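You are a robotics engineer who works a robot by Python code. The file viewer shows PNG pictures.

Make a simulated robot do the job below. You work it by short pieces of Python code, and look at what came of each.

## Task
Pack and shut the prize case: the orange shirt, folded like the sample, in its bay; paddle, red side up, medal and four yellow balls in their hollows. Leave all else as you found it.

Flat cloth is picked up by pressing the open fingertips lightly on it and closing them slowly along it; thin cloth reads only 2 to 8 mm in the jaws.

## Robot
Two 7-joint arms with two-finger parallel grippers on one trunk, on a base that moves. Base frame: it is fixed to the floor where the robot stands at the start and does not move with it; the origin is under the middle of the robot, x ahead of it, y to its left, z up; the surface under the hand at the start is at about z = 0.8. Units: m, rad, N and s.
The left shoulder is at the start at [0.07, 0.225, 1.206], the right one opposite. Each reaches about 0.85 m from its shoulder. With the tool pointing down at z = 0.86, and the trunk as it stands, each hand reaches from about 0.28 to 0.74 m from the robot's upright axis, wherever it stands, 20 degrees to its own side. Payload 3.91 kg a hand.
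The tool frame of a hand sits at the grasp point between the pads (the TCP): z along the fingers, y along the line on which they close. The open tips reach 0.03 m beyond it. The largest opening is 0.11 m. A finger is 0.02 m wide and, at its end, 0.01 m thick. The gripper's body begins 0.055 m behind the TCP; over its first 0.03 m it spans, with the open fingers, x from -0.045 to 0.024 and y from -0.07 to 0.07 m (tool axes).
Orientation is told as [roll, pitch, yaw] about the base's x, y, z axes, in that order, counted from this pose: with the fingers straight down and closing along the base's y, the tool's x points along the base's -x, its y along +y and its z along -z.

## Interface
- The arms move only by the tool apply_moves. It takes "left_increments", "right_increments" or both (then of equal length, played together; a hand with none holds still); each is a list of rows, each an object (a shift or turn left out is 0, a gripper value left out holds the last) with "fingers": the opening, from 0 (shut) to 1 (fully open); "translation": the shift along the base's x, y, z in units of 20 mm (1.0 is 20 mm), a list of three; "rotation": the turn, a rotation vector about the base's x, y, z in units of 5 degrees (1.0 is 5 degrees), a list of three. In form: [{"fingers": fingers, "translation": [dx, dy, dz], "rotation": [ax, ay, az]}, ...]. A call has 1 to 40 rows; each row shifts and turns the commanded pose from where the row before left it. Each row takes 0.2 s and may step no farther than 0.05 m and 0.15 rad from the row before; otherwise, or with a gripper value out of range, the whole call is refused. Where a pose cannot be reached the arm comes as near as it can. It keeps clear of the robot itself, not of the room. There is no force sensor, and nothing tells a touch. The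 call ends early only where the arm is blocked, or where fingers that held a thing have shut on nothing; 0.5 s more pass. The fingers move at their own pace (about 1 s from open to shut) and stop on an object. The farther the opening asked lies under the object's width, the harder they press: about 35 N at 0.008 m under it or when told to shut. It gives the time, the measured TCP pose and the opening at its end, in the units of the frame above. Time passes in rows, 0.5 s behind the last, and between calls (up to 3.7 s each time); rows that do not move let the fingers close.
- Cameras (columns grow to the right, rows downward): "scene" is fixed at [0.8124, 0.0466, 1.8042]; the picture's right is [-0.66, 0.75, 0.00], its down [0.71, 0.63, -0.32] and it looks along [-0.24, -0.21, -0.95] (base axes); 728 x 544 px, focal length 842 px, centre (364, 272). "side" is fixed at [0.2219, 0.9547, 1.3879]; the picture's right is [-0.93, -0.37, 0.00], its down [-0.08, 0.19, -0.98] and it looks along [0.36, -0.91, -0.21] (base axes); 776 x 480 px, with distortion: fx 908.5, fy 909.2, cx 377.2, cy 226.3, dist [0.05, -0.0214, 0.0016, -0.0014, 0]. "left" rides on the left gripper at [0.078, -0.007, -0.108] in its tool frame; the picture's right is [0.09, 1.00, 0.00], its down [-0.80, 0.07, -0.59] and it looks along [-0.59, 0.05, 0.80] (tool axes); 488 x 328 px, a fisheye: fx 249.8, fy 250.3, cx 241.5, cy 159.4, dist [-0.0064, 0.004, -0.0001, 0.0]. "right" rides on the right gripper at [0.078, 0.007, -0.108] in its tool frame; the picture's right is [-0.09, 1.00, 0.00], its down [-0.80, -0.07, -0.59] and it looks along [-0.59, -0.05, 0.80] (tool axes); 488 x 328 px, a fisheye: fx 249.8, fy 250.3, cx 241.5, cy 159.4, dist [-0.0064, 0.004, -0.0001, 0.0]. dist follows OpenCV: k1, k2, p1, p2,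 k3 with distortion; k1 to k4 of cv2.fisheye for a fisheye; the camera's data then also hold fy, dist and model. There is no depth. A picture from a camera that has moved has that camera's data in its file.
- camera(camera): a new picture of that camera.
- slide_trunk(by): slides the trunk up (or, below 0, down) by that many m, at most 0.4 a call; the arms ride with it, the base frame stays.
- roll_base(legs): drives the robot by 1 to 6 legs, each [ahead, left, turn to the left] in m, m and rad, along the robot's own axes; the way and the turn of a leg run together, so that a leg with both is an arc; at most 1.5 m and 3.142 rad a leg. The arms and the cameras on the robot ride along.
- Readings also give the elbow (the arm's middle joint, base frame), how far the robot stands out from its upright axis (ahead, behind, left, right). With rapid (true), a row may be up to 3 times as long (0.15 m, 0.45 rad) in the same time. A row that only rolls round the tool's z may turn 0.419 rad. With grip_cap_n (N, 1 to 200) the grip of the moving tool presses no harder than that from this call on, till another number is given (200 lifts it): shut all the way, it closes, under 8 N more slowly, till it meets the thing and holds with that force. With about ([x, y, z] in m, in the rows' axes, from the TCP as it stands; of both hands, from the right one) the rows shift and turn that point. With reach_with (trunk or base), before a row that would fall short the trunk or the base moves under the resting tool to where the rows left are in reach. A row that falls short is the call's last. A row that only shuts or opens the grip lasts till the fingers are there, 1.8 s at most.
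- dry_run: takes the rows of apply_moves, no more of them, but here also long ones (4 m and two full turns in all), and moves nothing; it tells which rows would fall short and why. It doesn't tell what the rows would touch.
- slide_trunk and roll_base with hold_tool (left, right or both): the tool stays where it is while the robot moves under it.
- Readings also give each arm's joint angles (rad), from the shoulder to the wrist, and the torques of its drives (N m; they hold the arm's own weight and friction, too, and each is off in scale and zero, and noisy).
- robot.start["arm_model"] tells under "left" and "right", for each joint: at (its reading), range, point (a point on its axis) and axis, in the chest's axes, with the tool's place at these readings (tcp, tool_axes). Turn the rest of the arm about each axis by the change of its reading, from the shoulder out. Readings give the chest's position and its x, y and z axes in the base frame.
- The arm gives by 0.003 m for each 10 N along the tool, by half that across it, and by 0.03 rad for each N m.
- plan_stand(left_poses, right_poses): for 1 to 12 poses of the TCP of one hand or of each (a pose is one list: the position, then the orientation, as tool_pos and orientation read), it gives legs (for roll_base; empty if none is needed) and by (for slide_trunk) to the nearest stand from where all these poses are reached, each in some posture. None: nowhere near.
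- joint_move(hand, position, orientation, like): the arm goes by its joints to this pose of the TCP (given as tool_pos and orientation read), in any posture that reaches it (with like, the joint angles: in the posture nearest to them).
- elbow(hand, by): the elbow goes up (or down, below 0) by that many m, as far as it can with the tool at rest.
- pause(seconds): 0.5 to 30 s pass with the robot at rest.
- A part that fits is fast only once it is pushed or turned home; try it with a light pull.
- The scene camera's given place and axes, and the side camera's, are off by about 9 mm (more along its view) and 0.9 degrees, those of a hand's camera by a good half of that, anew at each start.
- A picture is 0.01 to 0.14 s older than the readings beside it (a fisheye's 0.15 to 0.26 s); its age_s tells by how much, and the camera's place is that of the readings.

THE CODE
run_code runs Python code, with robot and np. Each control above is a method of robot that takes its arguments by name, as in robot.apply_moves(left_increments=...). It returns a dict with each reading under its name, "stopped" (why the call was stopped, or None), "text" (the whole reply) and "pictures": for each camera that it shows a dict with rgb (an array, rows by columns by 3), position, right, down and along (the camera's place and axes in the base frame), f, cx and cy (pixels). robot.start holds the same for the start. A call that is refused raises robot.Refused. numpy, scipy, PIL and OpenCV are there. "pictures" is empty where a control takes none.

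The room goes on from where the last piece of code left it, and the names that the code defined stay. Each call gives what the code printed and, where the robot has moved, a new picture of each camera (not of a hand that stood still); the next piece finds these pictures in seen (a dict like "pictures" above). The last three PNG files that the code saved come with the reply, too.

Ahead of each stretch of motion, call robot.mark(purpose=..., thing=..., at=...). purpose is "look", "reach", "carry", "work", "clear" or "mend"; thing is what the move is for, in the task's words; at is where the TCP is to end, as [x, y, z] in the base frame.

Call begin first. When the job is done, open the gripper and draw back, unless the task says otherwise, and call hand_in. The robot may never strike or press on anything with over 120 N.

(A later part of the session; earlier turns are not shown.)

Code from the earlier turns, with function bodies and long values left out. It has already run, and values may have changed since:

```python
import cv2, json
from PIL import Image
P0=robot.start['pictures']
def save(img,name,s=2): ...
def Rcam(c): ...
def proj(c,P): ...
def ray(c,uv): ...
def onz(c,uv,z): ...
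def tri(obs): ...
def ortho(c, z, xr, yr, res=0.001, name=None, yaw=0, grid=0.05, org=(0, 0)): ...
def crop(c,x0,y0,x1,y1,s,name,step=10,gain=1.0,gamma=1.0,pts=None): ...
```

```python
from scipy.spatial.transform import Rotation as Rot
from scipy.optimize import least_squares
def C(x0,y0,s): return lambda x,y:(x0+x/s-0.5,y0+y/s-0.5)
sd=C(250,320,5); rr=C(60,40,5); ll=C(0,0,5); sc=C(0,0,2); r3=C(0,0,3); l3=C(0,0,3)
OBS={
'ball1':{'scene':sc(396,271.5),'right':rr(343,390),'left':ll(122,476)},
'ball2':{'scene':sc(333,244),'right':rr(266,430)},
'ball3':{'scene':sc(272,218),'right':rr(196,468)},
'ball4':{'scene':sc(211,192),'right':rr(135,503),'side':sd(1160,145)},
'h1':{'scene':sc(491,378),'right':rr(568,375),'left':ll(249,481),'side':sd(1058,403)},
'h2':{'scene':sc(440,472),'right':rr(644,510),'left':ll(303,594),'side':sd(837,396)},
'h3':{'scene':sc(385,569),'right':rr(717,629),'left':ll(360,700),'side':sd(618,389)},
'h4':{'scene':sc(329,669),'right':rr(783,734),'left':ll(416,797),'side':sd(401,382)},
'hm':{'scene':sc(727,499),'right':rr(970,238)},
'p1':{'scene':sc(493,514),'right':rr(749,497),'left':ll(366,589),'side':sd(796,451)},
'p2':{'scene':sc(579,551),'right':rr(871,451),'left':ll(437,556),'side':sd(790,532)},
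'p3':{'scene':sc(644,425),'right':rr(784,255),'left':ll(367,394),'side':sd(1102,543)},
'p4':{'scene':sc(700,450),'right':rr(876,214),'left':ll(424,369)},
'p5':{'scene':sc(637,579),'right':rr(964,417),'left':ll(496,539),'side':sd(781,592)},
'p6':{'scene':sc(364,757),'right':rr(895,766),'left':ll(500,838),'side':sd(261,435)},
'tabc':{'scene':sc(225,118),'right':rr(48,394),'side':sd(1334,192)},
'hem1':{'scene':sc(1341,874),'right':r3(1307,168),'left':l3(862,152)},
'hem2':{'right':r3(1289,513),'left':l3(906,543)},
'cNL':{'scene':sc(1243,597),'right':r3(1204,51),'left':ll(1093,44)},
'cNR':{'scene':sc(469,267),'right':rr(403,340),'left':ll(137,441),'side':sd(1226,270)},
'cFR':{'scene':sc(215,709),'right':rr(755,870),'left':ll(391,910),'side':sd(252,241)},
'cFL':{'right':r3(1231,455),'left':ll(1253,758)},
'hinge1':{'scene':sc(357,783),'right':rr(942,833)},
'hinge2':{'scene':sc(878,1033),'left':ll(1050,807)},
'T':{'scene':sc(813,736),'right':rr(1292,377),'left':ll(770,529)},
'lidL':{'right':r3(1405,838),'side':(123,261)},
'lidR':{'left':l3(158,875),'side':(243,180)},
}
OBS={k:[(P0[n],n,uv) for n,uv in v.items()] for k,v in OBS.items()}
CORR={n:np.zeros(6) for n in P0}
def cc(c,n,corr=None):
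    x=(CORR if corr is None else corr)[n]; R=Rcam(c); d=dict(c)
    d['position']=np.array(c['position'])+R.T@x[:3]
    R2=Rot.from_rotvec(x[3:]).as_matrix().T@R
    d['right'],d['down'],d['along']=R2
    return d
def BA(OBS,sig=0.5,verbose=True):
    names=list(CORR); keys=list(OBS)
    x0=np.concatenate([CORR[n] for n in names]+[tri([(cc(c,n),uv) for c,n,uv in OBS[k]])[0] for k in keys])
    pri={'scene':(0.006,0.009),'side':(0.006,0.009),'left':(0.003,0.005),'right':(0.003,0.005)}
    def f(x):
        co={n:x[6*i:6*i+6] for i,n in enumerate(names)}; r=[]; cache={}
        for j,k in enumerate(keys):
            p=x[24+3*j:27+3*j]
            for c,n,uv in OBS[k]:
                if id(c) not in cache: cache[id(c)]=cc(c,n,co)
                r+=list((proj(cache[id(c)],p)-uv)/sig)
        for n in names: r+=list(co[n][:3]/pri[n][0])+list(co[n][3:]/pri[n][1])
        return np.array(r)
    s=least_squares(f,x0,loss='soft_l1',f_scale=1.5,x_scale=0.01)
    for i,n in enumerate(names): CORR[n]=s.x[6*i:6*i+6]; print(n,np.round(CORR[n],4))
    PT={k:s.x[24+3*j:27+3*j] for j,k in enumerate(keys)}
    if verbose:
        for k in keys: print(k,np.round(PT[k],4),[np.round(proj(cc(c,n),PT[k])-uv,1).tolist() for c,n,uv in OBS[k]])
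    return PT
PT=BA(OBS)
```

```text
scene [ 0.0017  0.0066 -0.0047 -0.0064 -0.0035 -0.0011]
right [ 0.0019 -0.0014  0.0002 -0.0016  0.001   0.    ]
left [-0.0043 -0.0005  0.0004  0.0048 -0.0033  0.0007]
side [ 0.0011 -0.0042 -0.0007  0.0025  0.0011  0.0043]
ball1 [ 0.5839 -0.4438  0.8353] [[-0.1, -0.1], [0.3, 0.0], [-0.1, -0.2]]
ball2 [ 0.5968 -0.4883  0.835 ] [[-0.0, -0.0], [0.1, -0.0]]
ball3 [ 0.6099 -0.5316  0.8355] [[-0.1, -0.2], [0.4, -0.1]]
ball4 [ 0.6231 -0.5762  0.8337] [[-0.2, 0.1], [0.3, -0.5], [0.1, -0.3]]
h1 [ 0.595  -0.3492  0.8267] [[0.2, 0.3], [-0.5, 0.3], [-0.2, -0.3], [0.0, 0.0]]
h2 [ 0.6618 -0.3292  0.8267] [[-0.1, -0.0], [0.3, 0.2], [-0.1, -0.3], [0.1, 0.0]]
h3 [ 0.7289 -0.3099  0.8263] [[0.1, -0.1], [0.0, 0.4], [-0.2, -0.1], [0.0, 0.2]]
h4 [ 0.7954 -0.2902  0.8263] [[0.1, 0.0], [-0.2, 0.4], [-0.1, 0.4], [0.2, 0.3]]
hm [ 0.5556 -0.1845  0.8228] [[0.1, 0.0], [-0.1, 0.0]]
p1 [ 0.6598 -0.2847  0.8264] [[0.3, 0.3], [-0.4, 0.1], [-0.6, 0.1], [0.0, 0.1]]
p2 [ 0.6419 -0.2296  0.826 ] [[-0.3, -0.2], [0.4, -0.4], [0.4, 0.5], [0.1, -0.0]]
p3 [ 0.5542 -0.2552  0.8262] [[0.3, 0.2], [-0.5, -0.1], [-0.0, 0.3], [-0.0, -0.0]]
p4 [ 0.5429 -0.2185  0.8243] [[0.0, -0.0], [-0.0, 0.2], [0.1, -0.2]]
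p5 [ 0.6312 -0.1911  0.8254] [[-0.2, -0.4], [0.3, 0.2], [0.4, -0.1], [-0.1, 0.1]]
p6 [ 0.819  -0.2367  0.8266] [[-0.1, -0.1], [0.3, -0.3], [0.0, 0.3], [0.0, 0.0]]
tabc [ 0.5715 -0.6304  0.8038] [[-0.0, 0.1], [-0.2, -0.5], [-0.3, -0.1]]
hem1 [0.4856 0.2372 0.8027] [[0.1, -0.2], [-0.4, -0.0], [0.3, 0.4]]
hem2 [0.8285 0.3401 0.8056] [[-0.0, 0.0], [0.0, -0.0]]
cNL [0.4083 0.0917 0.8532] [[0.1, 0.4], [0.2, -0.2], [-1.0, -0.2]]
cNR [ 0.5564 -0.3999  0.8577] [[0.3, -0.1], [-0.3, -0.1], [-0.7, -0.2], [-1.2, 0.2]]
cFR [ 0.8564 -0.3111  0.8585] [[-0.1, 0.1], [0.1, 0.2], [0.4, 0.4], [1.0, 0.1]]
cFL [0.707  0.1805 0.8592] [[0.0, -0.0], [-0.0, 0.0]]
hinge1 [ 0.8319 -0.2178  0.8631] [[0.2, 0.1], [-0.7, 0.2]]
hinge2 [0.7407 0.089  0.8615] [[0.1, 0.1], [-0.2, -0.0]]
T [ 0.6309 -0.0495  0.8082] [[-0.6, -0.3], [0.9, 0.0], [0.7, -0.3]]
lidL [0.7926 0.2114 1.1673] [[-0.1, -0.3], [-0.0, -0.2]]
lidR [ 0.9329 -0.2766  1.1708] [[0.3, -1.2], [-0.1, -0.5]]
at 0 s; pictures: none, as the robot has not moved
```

```python
TH=np.radians(16.5)
RT=Rot.from_euler('z',TH).as_matrix()
def W(p): return RT@np.asarray(p,float)      # table -> base
def T(p): return RT.T@np.asarray(p,float)    # base -> table
for k,p in PT.items(): print(k,np.round(T(p),4))
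AM=robot.start['arm_model']
R0=np.diag([-1.,1,-1])
def ori2R(o): return Rot.from_euler('xyz',o).as_matrix()@R0
def R2ori(R): return Rot.from_matrix(R@R0.T).as_euler('xyz')
def fk(h,q,full=False):
    m=AM[h]; R=np.eye(3); t=np.zeros(3); pts=[]; axs=[]
    for i in range(7):
        a=np.array(m['axis'][i]); a/=np.linalg.norm(a); p=np.array(m['point'][i])
        pts.append(R@p+t); axs.append(R@a)
        Ri=Rot.from_rotvec(a*(q[i]-m['at'][i])).as_matrix()
        t=R@(p-Ri@p)+t; R=R@Ri
    P=R@np.array(m['tcp'])+t; Rt=R@np.array(m['tool_axes']).T
    return (P,Rt,np.array(pts),np.array(axs)) if full else (P,Rt)
for h in AM: print(fk(h,AM[h]['at']), np.round(fk(h,np.zeros(7),True)[2],3), np.round(fk(h,np.zeros(7),True)[3],2))
cl=cc(P0['left'],'left')
ortho(cl,0.802,(0.3,1.15),(-0.2,1.1),name='a.png',yaw=TH)
ortho(cc(P0['scene'],'scene'),0.826,(0.3,0.85),(-0.85,0.15),res=0.0007,name='b.png',yaw=TH);
```

```text
ball1 [ 0.4338 -0.5914  0.8353]
ball2 [ 0.4336 -0.6377  0.835 ]
ball3 [ 0.4339 -0.6829  0.8355]
ball4 [ 0.4338 -0.7295  0.8337]
h1 [ 0.4714 -0.5038  0.8267]
h2 [ 0.541  -0.5036  0.8267]
h3 [ 0.6109 -0.5041  0.8263]
h4 [ 0.6802 -0.5041  0.8263]
hm [ 0.4804 -0.3347  0.8228]
p1 [ 0.5517 -0.4603  0.8264]
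p2 [ 0.5503 -0.4025  0.826 ]
p3 [ 0.4589 -0.402   0.8262]
p4 [ 0.4584 -0.3637  0.8243]
p5 [ 0.5509 -0.3625  0.8254]
p6 [ 0.7181 -0.4596  0.8266]
tabc [ 0.3689 -0.7667  0.8038]
hem1 [0.533  0.0895 0.8027]
hem2 [0.891  0.0908 0.8056]
cNL [ 0.4175 -0.0281  0.8532]
cNR [ 0.4199 -0.5415  0.8577]
cFR [ 0.7328 -0.5416  0.8585]
cFL [ 0.7291 -0.0277  0.8592]
hinge1 [ 0.7358 -0.4451  0.8631]
hinge2 [ 0.7355 -0.125   0.8615]
T [ 0.5909 -0.2267  0.8082]
lidL [ 0.82   -0.0225  1.1673]
lidR [ 0.8159 -0.5302  1.1708]
(array([0.4621, 0.1468, 0.0139]), array([[-1.0e+00, -3.0e-04,  5.7e-03],
       [-3.0e-04,  1.0e+00, -2.1e-03],
       [-5.7e-03, -2.1e-03, -1.0e+00]])) [[ 0.065  0.156  0.   ]
 [ 0.065  0.225  0.   ]
 [ 0.066  0.225 -0.09 ]
 [ 0.087  0.225 -0.3  ]
 [ 0.068  0.225 -0.585]
 [ 0.068  0.225 -0.66 ]
 [ 0.068  0.225 -0.715]] [[ 0. -1.  0.]
 [ 1.  0.  0.]
 [-0.  0.  1.]
 [-0. -1.  0.]
 [ 1.  0.  0.]
 [ 0. -1.  0.]
 [-0.  0.  1.]]
(array([ 0.4605, -0.2027, -0.0408]), array([[-9.999e-01,  1.000e-04,  1.080e-02],
       [ 1.000e-04,  1.000e+00,  2.900e-03],
       [-1.080e-02,  2.900e-03, -9.999e-01]])) [[ 0.065 -0.154  0.   ]
 [ 0.065 -0.224  0.001]
 [ 0.066 -0.225 -0.089]
 [ 0.087 -0.225 -0.299]
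 [ 0.068 -0.225 -0.584]
 [ 0.068 -0.225 -0.659]
 [ 0.068 -0.225 -0.714]] [[ 0. -1.  0.]
 [-1. -0. -0.]
 [ 0. -0. -1.]
 [ 0. -1.  0.]
 [-1. -0. -0.]
 [ 0. -1.  0.]
 [ 0. -0. -1.]]
at 0 s; pictures: a.png, b.png
```

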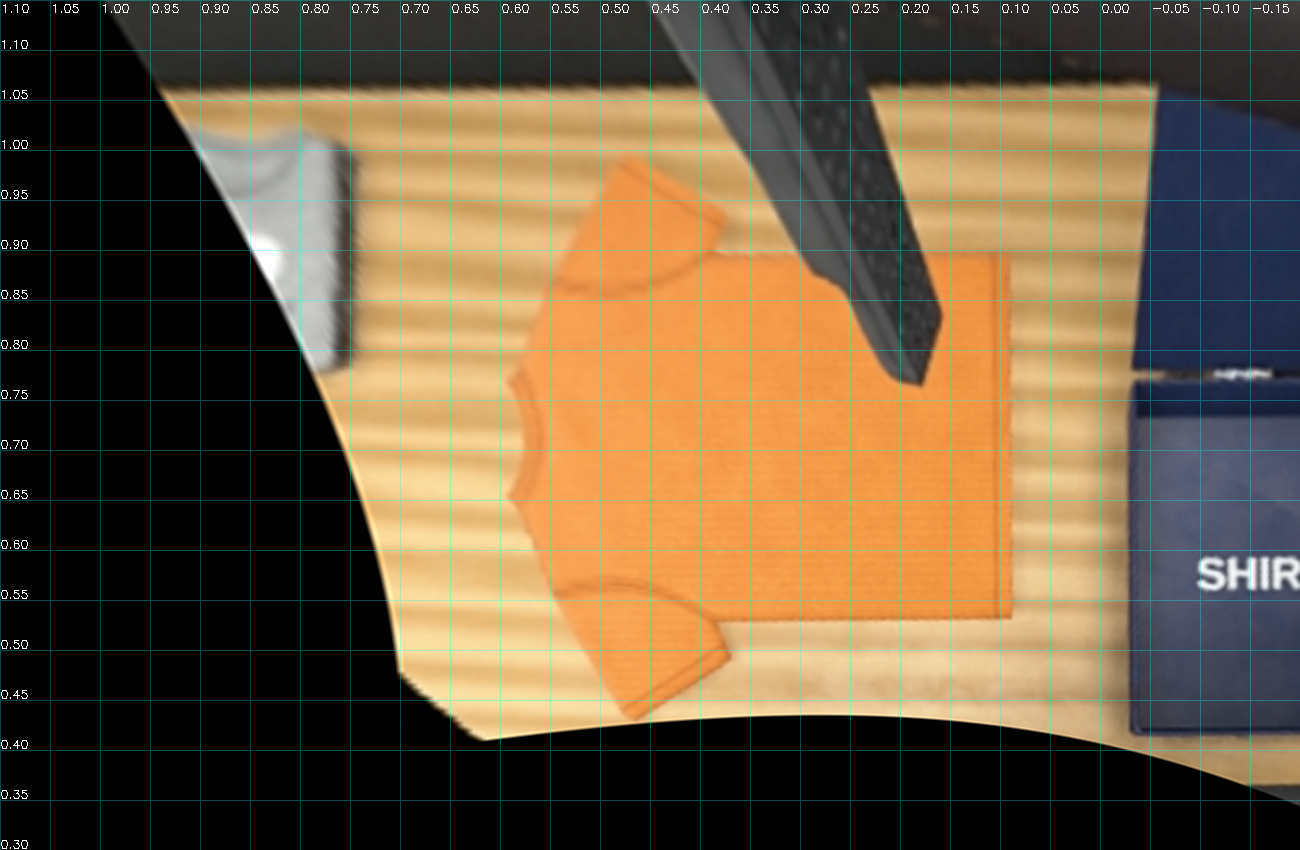

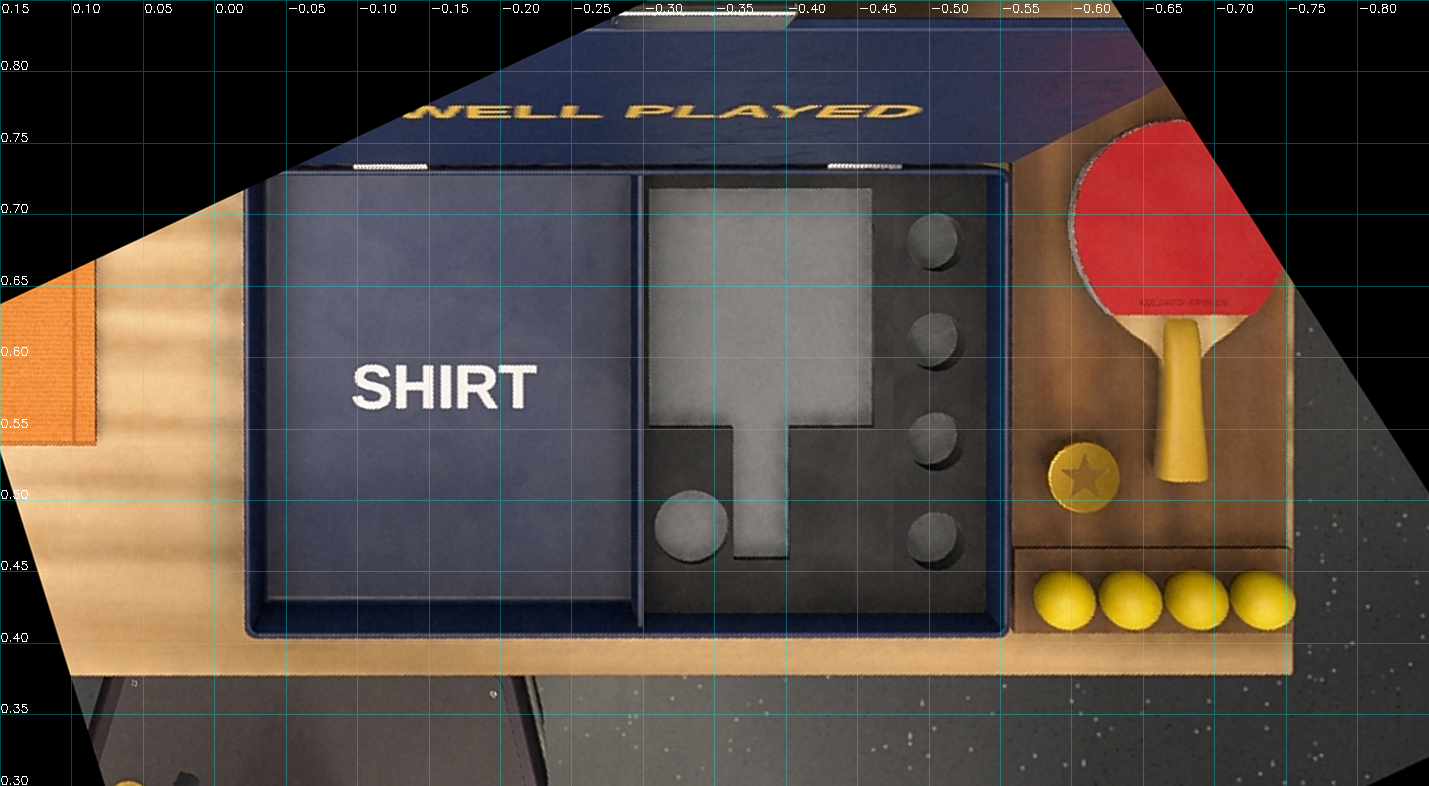

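```python
RNG=np.array(AM['left']['range'])
def ik(h,P,R,q0,it=60,mid=0.0):
    q=np.array(q0,float)
    for _ in range(it):
        p,r,pts,axs=fk(h,q,True)
        e=np.concatenate([P-p,0.2*Rot.from_matrix(R@r.T).as_rotvec()])
        if np.linalg.norm(e)<2e-4: break
        J=np.vstack([np.cross(axs,p-pts).T,0.2*axs.T])
        free=np.ones(7,bool)
        for k in range(3):
            Jf=J*free
            dq=Jf.T@np.linalg.solve(Jf@Jf.T+1e-4*np.eye(6),e)
            bad=((q<=RNG[:,0]+.021)&(dq<0))|((q>=RNG[:,1]-.021)&(dq>0))
            if not (bad&free).any(): break
            free&=~bad
        dq*=min(1,0.3/(np.abs(dq).max()+1e-9))
        q=np.clip(q+dq,RNG[:,0]+.02,RNG[:,1]-.02)
    return q,np.linalg.norm(e)
def Rtab(yaw=0,tu=0,tv=0):
    # tool rotation in table frame: yaw (deg), then fingers lean toward +u by tu and toward +v by tv
    return (Rot.from_euler('x',tv,degrees=True)*Rot.from_euler('y',-tu,degrees=True)*Rot.from_euler('z',yaw,degrees=True)).as_matrix()@R0
rng=np.random.default_rng(0)
def reach(h,stand,P,R,n=8):
    # stand: u,v,heading(deg rel. table),chest z
    Rs=Rot.from_euler('z',stand[2],degrees=True).as_matrix()
    Pc=Rs.T@(np.array(P)-[stand[0],stand[1],stand[3]])-[0.004,0,0]; Rc=Rs.T@R
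    out=[]
    for i in range(n):
        q0=AM[h]['at'] if i==0 else rng.uniform(RNG[:,0],RNG[:,1])
        q,e=ik(h,Pc,Rc,q0)
        if e<1e-3: out.append((i,q))
    return out
for h,v,us in (('left',0.45,(0.45,0.6,0.78,0.9,0.97)),('right',0.11,(0.54,0.68,0.88))):
  for su in (0.1,0.18,0.25):
    for yaw in (0,90,-90):
        print(h,su,yaw,[ (len(o:=reach(h,(su,0.28,0,1.206),(u,v,0.83),Rtab(yaw),4)), int(len(o)>0 and o[0][0]==0)) for u in us])
for uv in [(1197,331),(1339,441),(1200,198),(985,325)]:
    print([np.round(onz(cc(P0['scene'],'scene'),sc(*uv),z),3) for z in (0.2,0.3)])
```

```text
left 0.1 0 [(1, 1), (1, 1), (1, 0), (0, 0), (0, 0)]
left 0.1 90 [(3, 1), (1, 1), (2, 1), (0, 0), (0, 0)]
left 0.1 -90 [(2, 1), (1, 1), (1, 0), (0, 0), (0, 0)]
left 0.18 0 [(1, 1), (3, 1), (3, 1), (0, 0), (0, 0)]
left 0.18 90 [(3, 1), (1, 1), (3, 0), (0, 0), (0, 0)]
left 0.18 -90 [(2, 1), (2, 1), (1, 1), (0, 0), (0, 0)]
left 0.25 0 [(0, 0), (3, 1), (1, 1), (2, 1), (0, 0)]
left 0.25 90 [(0, 0), (2, 1), (1, 0), (3, 1), (0, 0)]
left 0.25 -90 [(0, 0), (2, 1), (2, 1), (2, 1), (0, 0)]
right 0.1 0 [(1, 0), (0, 0), (0, 0)]
right 0.1 90 [(2, 0), (2, 0), (0, 0)]
right 0.1 -90 [(2, 1), (0, 0), (0, 0)]
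right 0.18 0 [(0, 0), (1, 0), (2, 0)]
right 0.18 90 [(1, 0), (0, 0), (1, 0)]
right 0.18 -90 [(3, 1), (0, 0), (0, 0)]
right 0.25 0 [(2, 0), (3, 0), (1, 0)]
right 0.25 90 [(0, 0), (0, 0), (2, 0)]
right 0.25 -90 [(3, 1), (3, 1), (2, 0)]
[array([-0.076, -0.091,  0.2  ]), array([-0.02 , -0.082,  0.3  ])]
[array([-0.073,  0.092,  0.2  ]), array([-0.017,  0.09 ,  0.3  ])]
[array([-0.205, -0.182,  0.2  ]), array([-0.141, -0.168,  0.3  ])]
[array([ 0.066, -0.261,  0.2  ]), array([ 0.113, -0.242,  0.3  ])]
at 0 s; pictures: none, as the robot has not moved
```

```python
ST=dict(robot.start)
def upd(r):
    global ST
    ST=dict(ST); ST.update({k:v for k,v in r.items() if k!='pictures'})
    if r.get('stopped'): print('STOPPED:',r['stopped'])
    return r
def show():
    for h in ('left','right'):
        print(h,'T pos',np.round(T(ST[h+'_tool_pos']),4),'ori',np.round(np.degrees(R2ori(RT.T@ori2R(ST[h+'_orientation']))),1),'gap',ST[h+'_finger_gap'],'q',ST[h+'_joint angles'],'elb',np.round(T(ST[h+'_elbow']),2))
    b=ST['robot x, y, heading']; print('base',np.round(T([b[0],b[1],0])[:2],4),round(np.degrees(b[2]-TH),2),'chest z',ST['chest position'][2],'t',ST['time'])
def leg_to(u,v,hd=0):
    x,y,h=ST['robot x, y, heading']; g=W([u,v,0])[:2]; dth=TH+np.radians(hd)-h
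    d=np.array([[np.cos(h),np.sin(h)],[-np.sin(h),np.cos(h)]])@(g-[x,y])
    if abs(dth)>1e-4:
        a=np.sin(dth)/dth; b=(1-np.cos(dth))/dth; d=np.linalg.solve([[a,-b],[b,a]],d)
    return [float(d[0]),float(d[1]),float(dth)]
robot.mark(purpose='reach',thing='orange shirt',at=W([0.46,0.45,0.83]).tolist())
r=upd(robot.roll_base(legs=[leg_to(0.13,0.32)]))
print(r['text']); show()
```

```text
time: 2.4
left_tool_pos: [0.4421, 0.6161, 1.2167]
left_orientation: [0.002, 0.002, 0.293]
left_finger_gap: 0.11
left_joint angles: [2.702, 0.323, -2.318, 1.609, -1.351, 1.025, 2.552]
left_joint torques: [12.12, 0.67, 2.95, -6.97, -0.25, 0.24, 0.01]
left_elbow: [0.141, 0.696, 1.462]
right_tool_pos: [0.5411, 0.2811, 1.1614]
right_orientation: [0.007, -0.004, 0.293]
right_finger_gap: 0.11
right_joint angles: [-0.588, 2.552, 0.935, 1.735, -1.463, 0.757, 2.498]
right_joint torques: [13.11, 2.26, 6.54, -5.6, 0.1, 0.11, 0.02]
right_elbow: [0.356, 0.045, 1.414]
trunk travel left (down, up): [-0.701, 0.239]
robot x, y, heading: [0.0345, 0.3431, 0.294]
stands out: [0.52, 0.26, 0.38, 0.46]
chest position: [0.0378, 0.3414, 1.2059]
chest axes: [[0.9573, 0.2891, -0.0032], [-0.2891, 0.9573, 0.0025], [0.0038, -0.0015, 1.0]]
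left T pos [0.5989 0.4652 1.2167] ori [0.1 0.1 0.3] gap 0.11 q [2.702, 0.323, -2.318, 1.609, -1.351, 1.025, 2.552] elb [0.33 0.63 1.46]
right T pos [0.5987 0.1158 1.1614] ori [ 0.4 -0.2  0.3] gap 0.11 q [-0.588, 2.552, 0.935, 1.735, -1.463, 0.757, 2.498] elb [ 0.35 -0.06  1.41]
base [0.1305 0.3192] 0.34 chest z 1.2059 t 2.4
at 2 s; pictures: scene, right, left, side
```

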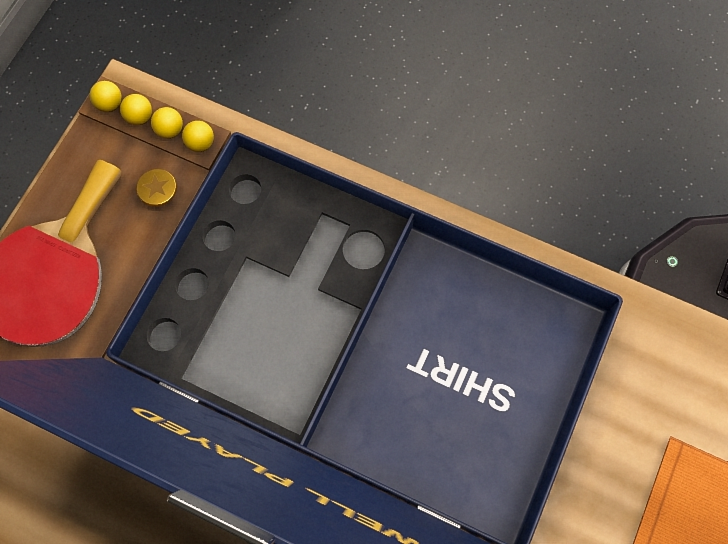

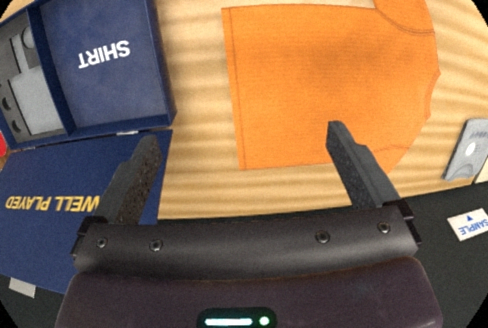

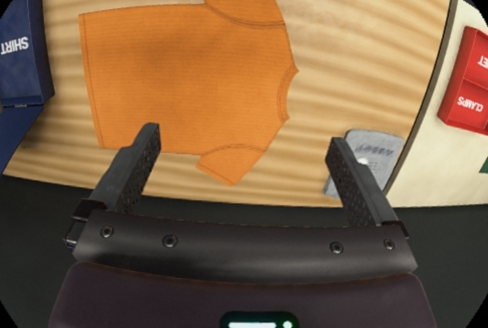

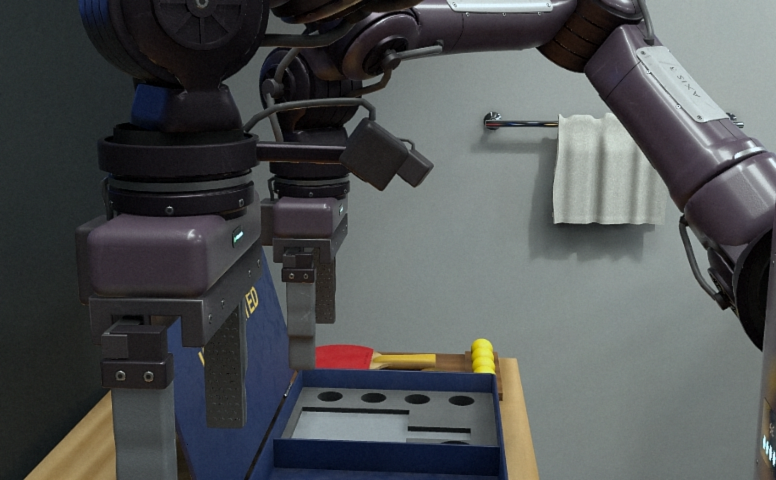

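```python
P1=dict(seen)
a=ortho(cc(P1['left'],'left'),0.82,(0.7,1.1),(0.65,1.05),res=0.0006,yaw=TH)
b=ortho(cc(P1['right'],'right'),0.82,(0.7,1.1),(0.65,1.05),res=0.0006,yaw=TH)
Image.fromarray(np.hstack([a,b])).save('a.png')
ortho(cc(P1['left'],'left'),0.802,(0.35,1.15),(-0.1,1.3),name='b.png',yaw=TH)
ortho(cc(P1['right'],'right'),0.802,(0.35,1.15),(-0.4,1.0),name='c.png',yaw=TH);
```

```text
at 2 s; pictures: a.png, b.png, c.png
```

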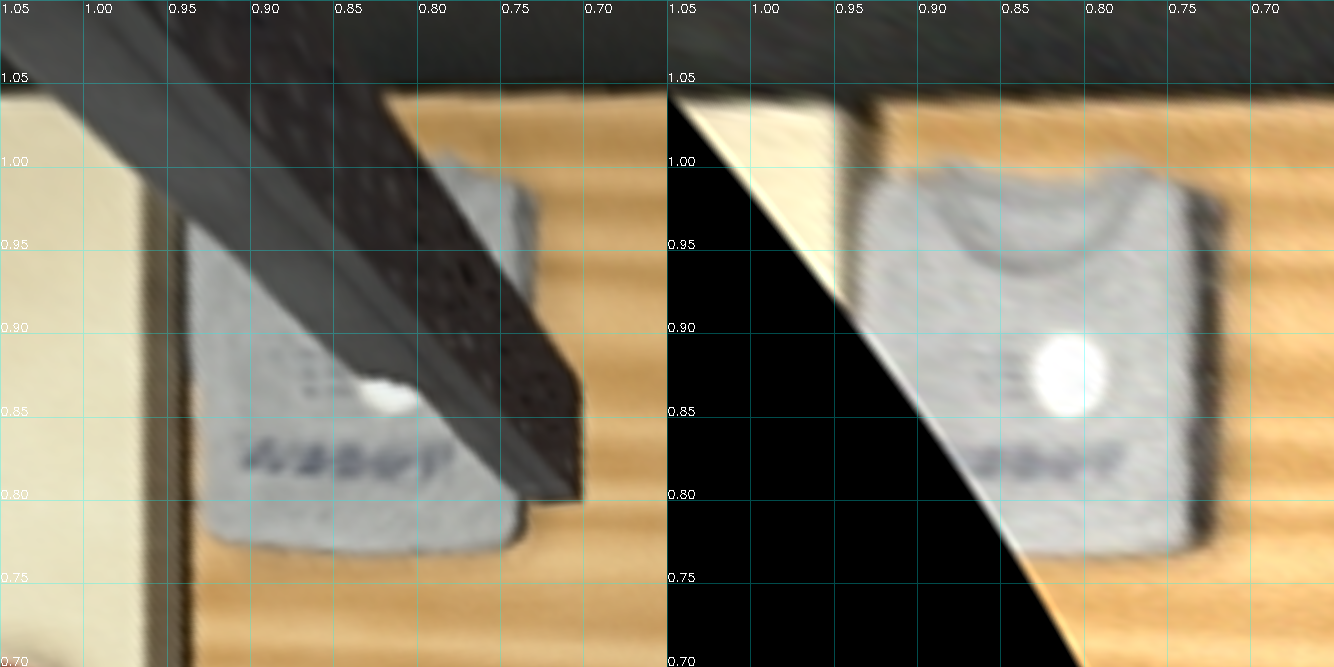

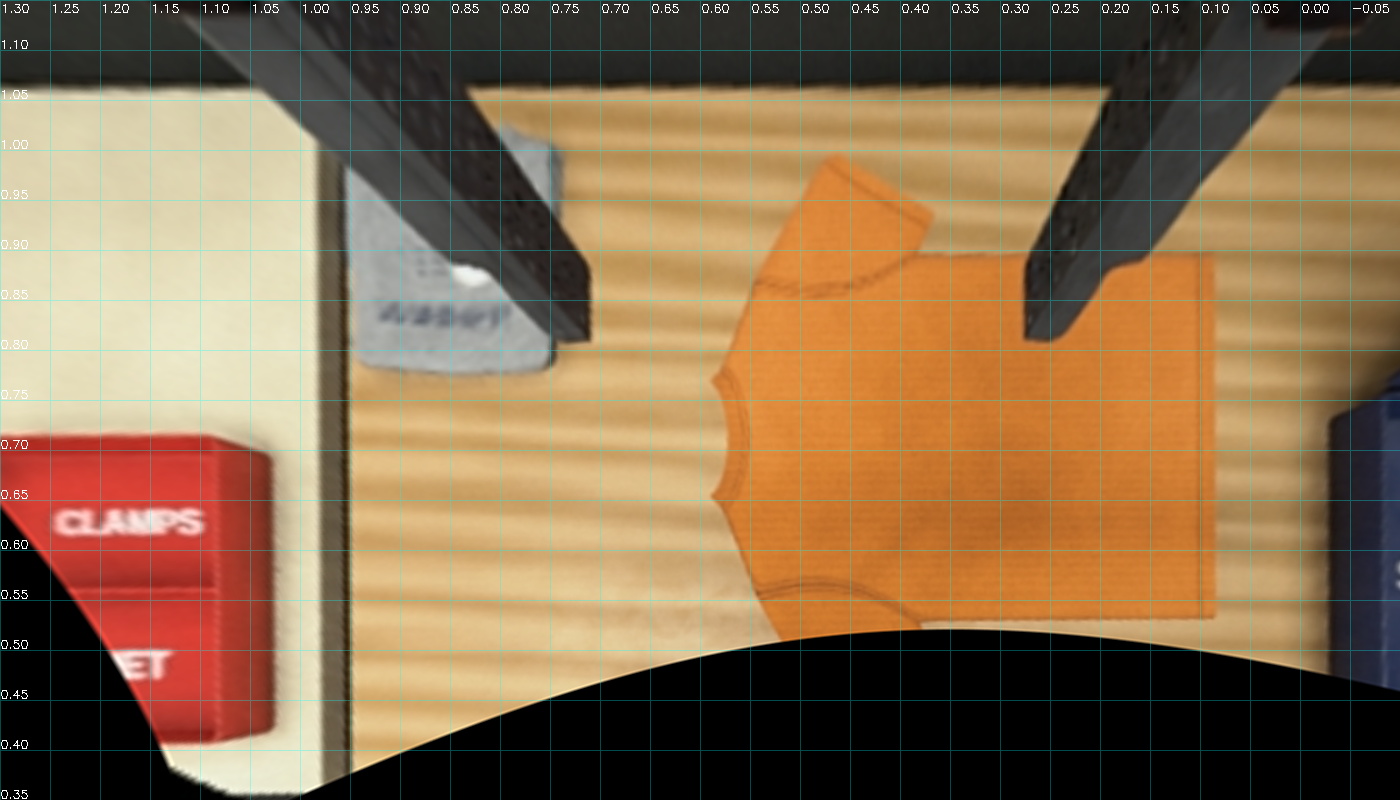

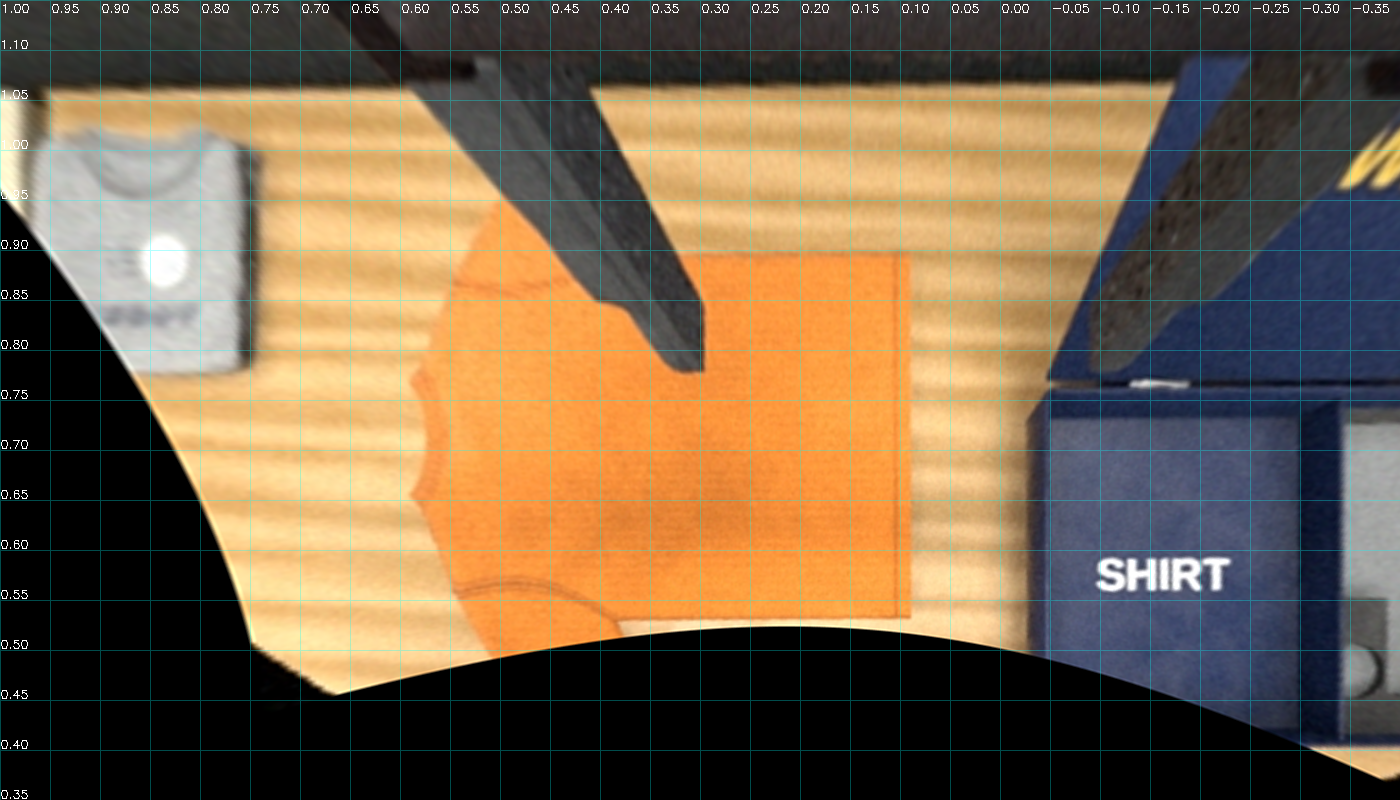

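```python
def patch(c,n,p,half=14,s=10):
    uv=proj(cc(c,n),p); x0=int(round(uv[0]))-half; y0=int(round(uv[1]))-half
    img=cv2.copyMakeBorder(c['rgb'],50,50,50,50,cv2.BORDER_CONSTANT)
    if not(-30<x0<c['rgb'].shape[1] and -30<y0<c['rgb'].shape[0]): return np.zeros((2*half*s,2*half*s,3),np.uint8)
    im=cv2.resize(img[y0+50:y0+50+2*half,x0+50:x0+50+2*half],None,fx=s,fy=s,interpolation=cv2.INTER_CUBIC)
    q=((uv-[x0,y0]+.5)*s).astype(int); cv2.drawMarker(im,tuple(map(int,q)),(0,255,0),cv2.MARKER_CROSS,8,1)
    cv2.putText(im,'%.1f,%.1f'%tuple(uv),(2,12),0,0.45,(0,0,255),1)
    return im
SP={'hem1':(0.533,0.088),'hem2':(0.896,0.088),'col1':(0.654,0.589),'col2':(0.771,0.589),'slF':(0.995,0.467),'slF2':(0.937,0.368),'slN':(0.43,0.467),'slN2':(0.492,0.369)}
views=[(P0['left'],'left'),(P1['left'],'left'),(P1['right'],'right'),(P0['right'],'right'),(P0['scene'],'scene')]
keys=list(SP)
for nm,ks in (('a.png',keys[:4]),('b.png',keys[4:])):
    Image.fromarray(np.vstack([np.hstack([patch(c,n,W([*SP[k],0.802])) for c,n in views]) for k in ks])).save(nm)
```

```text
at 2 s; pictures: a.png, b.png
```

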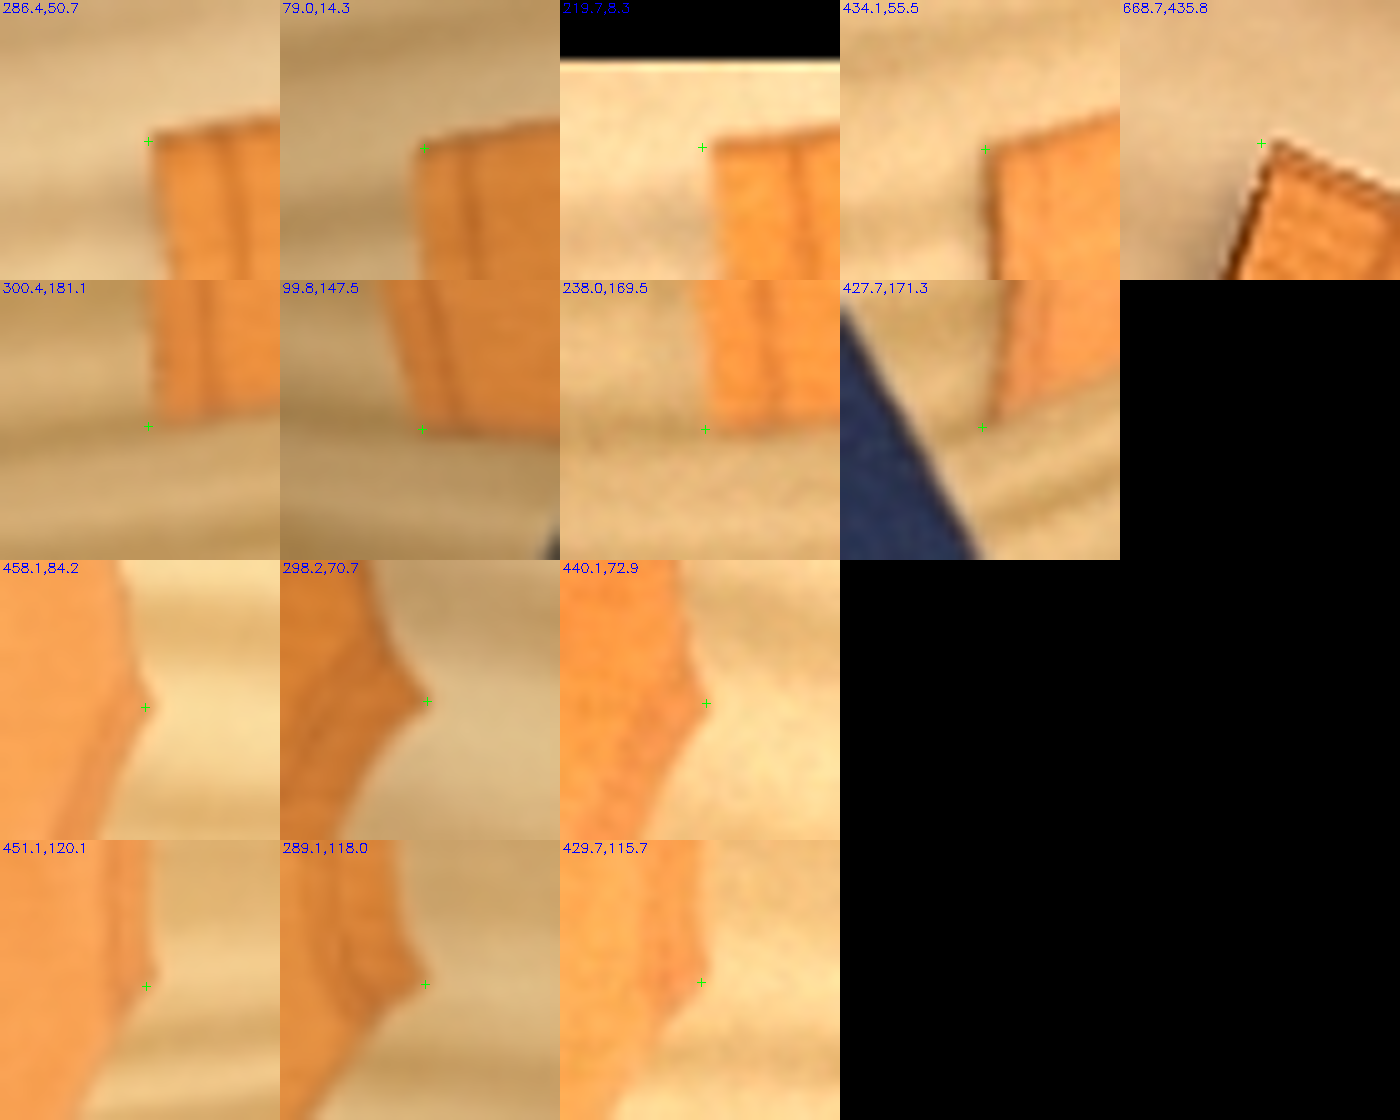

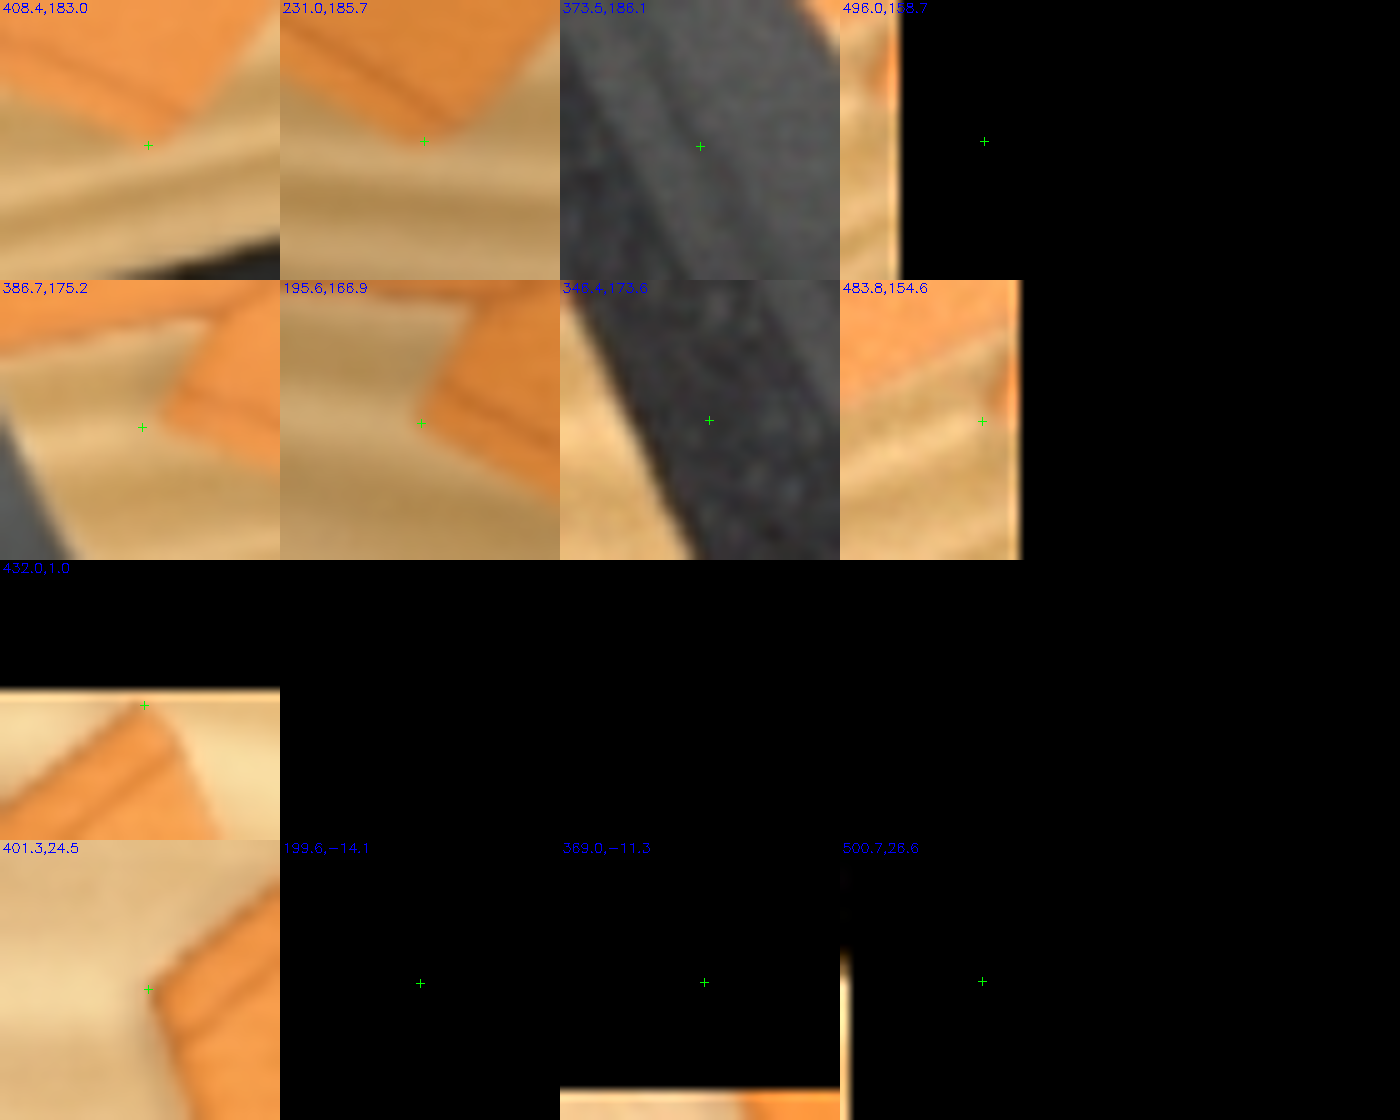

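```python
L0,L1,R1,R0p,S0=[v for v in views]
OBS['hem1']=[(*L0,(286.7,50.0)),(*L1,(77.9,14.0)),(*R1,(220.6,7.9)),(*R0p,(434.3,55.5)),(*S0,(670.0,435.8))]
OBS['hem2']=[(*L0,(301.0,181.0)),(*L1,(99.6,147.7)),(*R1,(238.7,169.9)),(*R0p,(428.9,171.0))]
OBS['col1']=[(*L0,(459.2,84.0)),(*L1,(298.6,70.7)),(*R1,(440.6,73.3))]
OBS['col2']=[(*L0,(452.4,119.1)),(*L1,(289.4,117.6)),(*R1,(430.6,114.8))]
OBS['slF']=[(*L0,(409.6,183.5)),(*L1,(230.8,186.6))]
OBS['slF2']=[(*L0,(388.4,174.3)),(*L1,(194.6,166.6))]
PT=BA(OBS,verbose=False)
for k,p in PT.items(): print(k,np.round(T(p),4),np.round(max(np.abs(proj(cc(c,n),p)-uv).max() for c,n,uv in OBS[k]),1))
print(T(onz(cc(*L0),(431.8,0.2),0.804)),T(onz(cc(*L0),(401.3,24.8),0.804)))
```

```text
scene [ 0.002   0.0059 -0.0049 -0.008  -0.0031 -0.002 ]
right [ 0.0014 -0.0008  0.0002  0.0001  0.0039  0.0017]
left [-0.0034 -0.0013  0.0008  0.0029 -0.003   0.0021]
side [ 0.0013 -0.0068 -0.0018  0.      0.0009  0.006 ]
ball1 [ 0.4342 -0.5909  0.8336] 0.3
ball2 [ 0.434  -0.6373  0.8334] 0.1
ball3 [ 0.4343 -0.6826  0.8336] 0.4
ball4 [ 0.4342 -0.7293  0.8316] 0.5
h1 [ 0.4718 -0.5031  0.8253] 0.4
h2 [ 0.5415 -0.5029  0.8255] 0.3
h3 [ 0.6114 -0.5033  0.8252] 0.4
h4 [ 0.6808 -0.5033  0.8254] 0.4
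hm [ 0.4808 -0.3338  0.8221] 0.1
p1 [ 0.5522 -0.4595  0.8253] 0.6
p2 [ 0.5508 -0.4016  0.8251] 0.5
p3 [ 0.4593 -0.4012  0.825 ] 0.5
p4 [ 0.4588 -0.3628  0.8232] 0.2
p5 [ 0.5514 -0.3616  0.8246] 0.4
p6 [ 0.7187 -0.4586  0.8258] 0.3
tabc [ 0.3692 -0.7667  0.8014] 0.6
hem1 [0.5326 0.0901 0.8037] 0.5
hem2 [0.8937 0.091  0.8059] 0.3
cNL [ 0.418  -0.0271  0.8538] 1.3
cNR [ 0.4202 -0.541   0.8562] 1.2
cFR [ 0.7334 -0.5408  0.8575] 1.0
cFL [ 0.7291 -0.0267  0.8602] 0.1
hinge1 [ 0.7364 -0.4442  0.8623] 0.7
hinge2 [ 0.7358 -0.1238  0.8617] 0.2
T [ 0.5913 -0.2256  0.808 ] 0.8
lidL [ 0.8204 -0.0224  1.168 ] 0.5
lidR [ 0.8161 -0.5302  1.1703] 1.2
col1 [0.6535 0.5901 0.806 ] 0.2
col2 [0.7669 0.5895 0.807 ] 0.4
slF [0.9917 0.4675 0.8102] 0.0
slF2 [0.9278 0.3683 0.812 ] 0.3
[0.42926746 0.46568922 0.804     ] [0.4936727  0.36844056 0.804     ]
at 2 s; pictures: none, as the robot has not moved
```

```python
def tcp(tip,R): return np.array(tip,float)-0.03*R[:,2]
def pose6(p,R): return W(p).tolist()+R2ori(RT@R).tolist()
def tp(tip,yaw,tu=0,tv=0):
    R=Rtab(yaw,tu,tv); return tcp(tip,R),R
def standinfo(Lp,Rp):
    r=robot.plan_stand(left_poses=[pose6(*x) for x in Lp],right_poses=[pose6(*x) for x in Rp]) if Lp and Rp else (robot.plan_stand(left_poses=[pose6(*x) for x in Lp]) if Lp else robot.plan_stand(right_poses=[pose6(*x) for x in Rp]))
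    print(r.get('text') if isinstance(r,dict) else r); return r
r=standinfo([tp((0.467,0.452,0.803),-90),tp((0.61,0.452,0.91),-90,-10),tp((0.731,0.452,0.82),-90,-30)],[tp((0.555,0.11,0.803),90),tp((0.645,0.11,0.82),90,-30)])
r=standinfo([tp((0.957,0.452,0.803),-90),tp((0.81,0.452,0.91),-90,10),tp((0.693,0.452,0.82),-90,30)],[tp((0.869,0.11,0.803),90),tp((0.78,0.11,0.82),90,30)])
r=standinfo([tp((1.02,0.452,0.803),-90)],[tp((1.0,0.11,0.803),90)])
```

```text
legs: [[0.15, 0.0, 0.0]]
by: 0.0
legs: [[0.225, -0.075, 0.0]]
by: 0.0
legs: [[0.225, 0.0, 0.0]]
by: -0.2
at 2 s; pictures: scene, side
```

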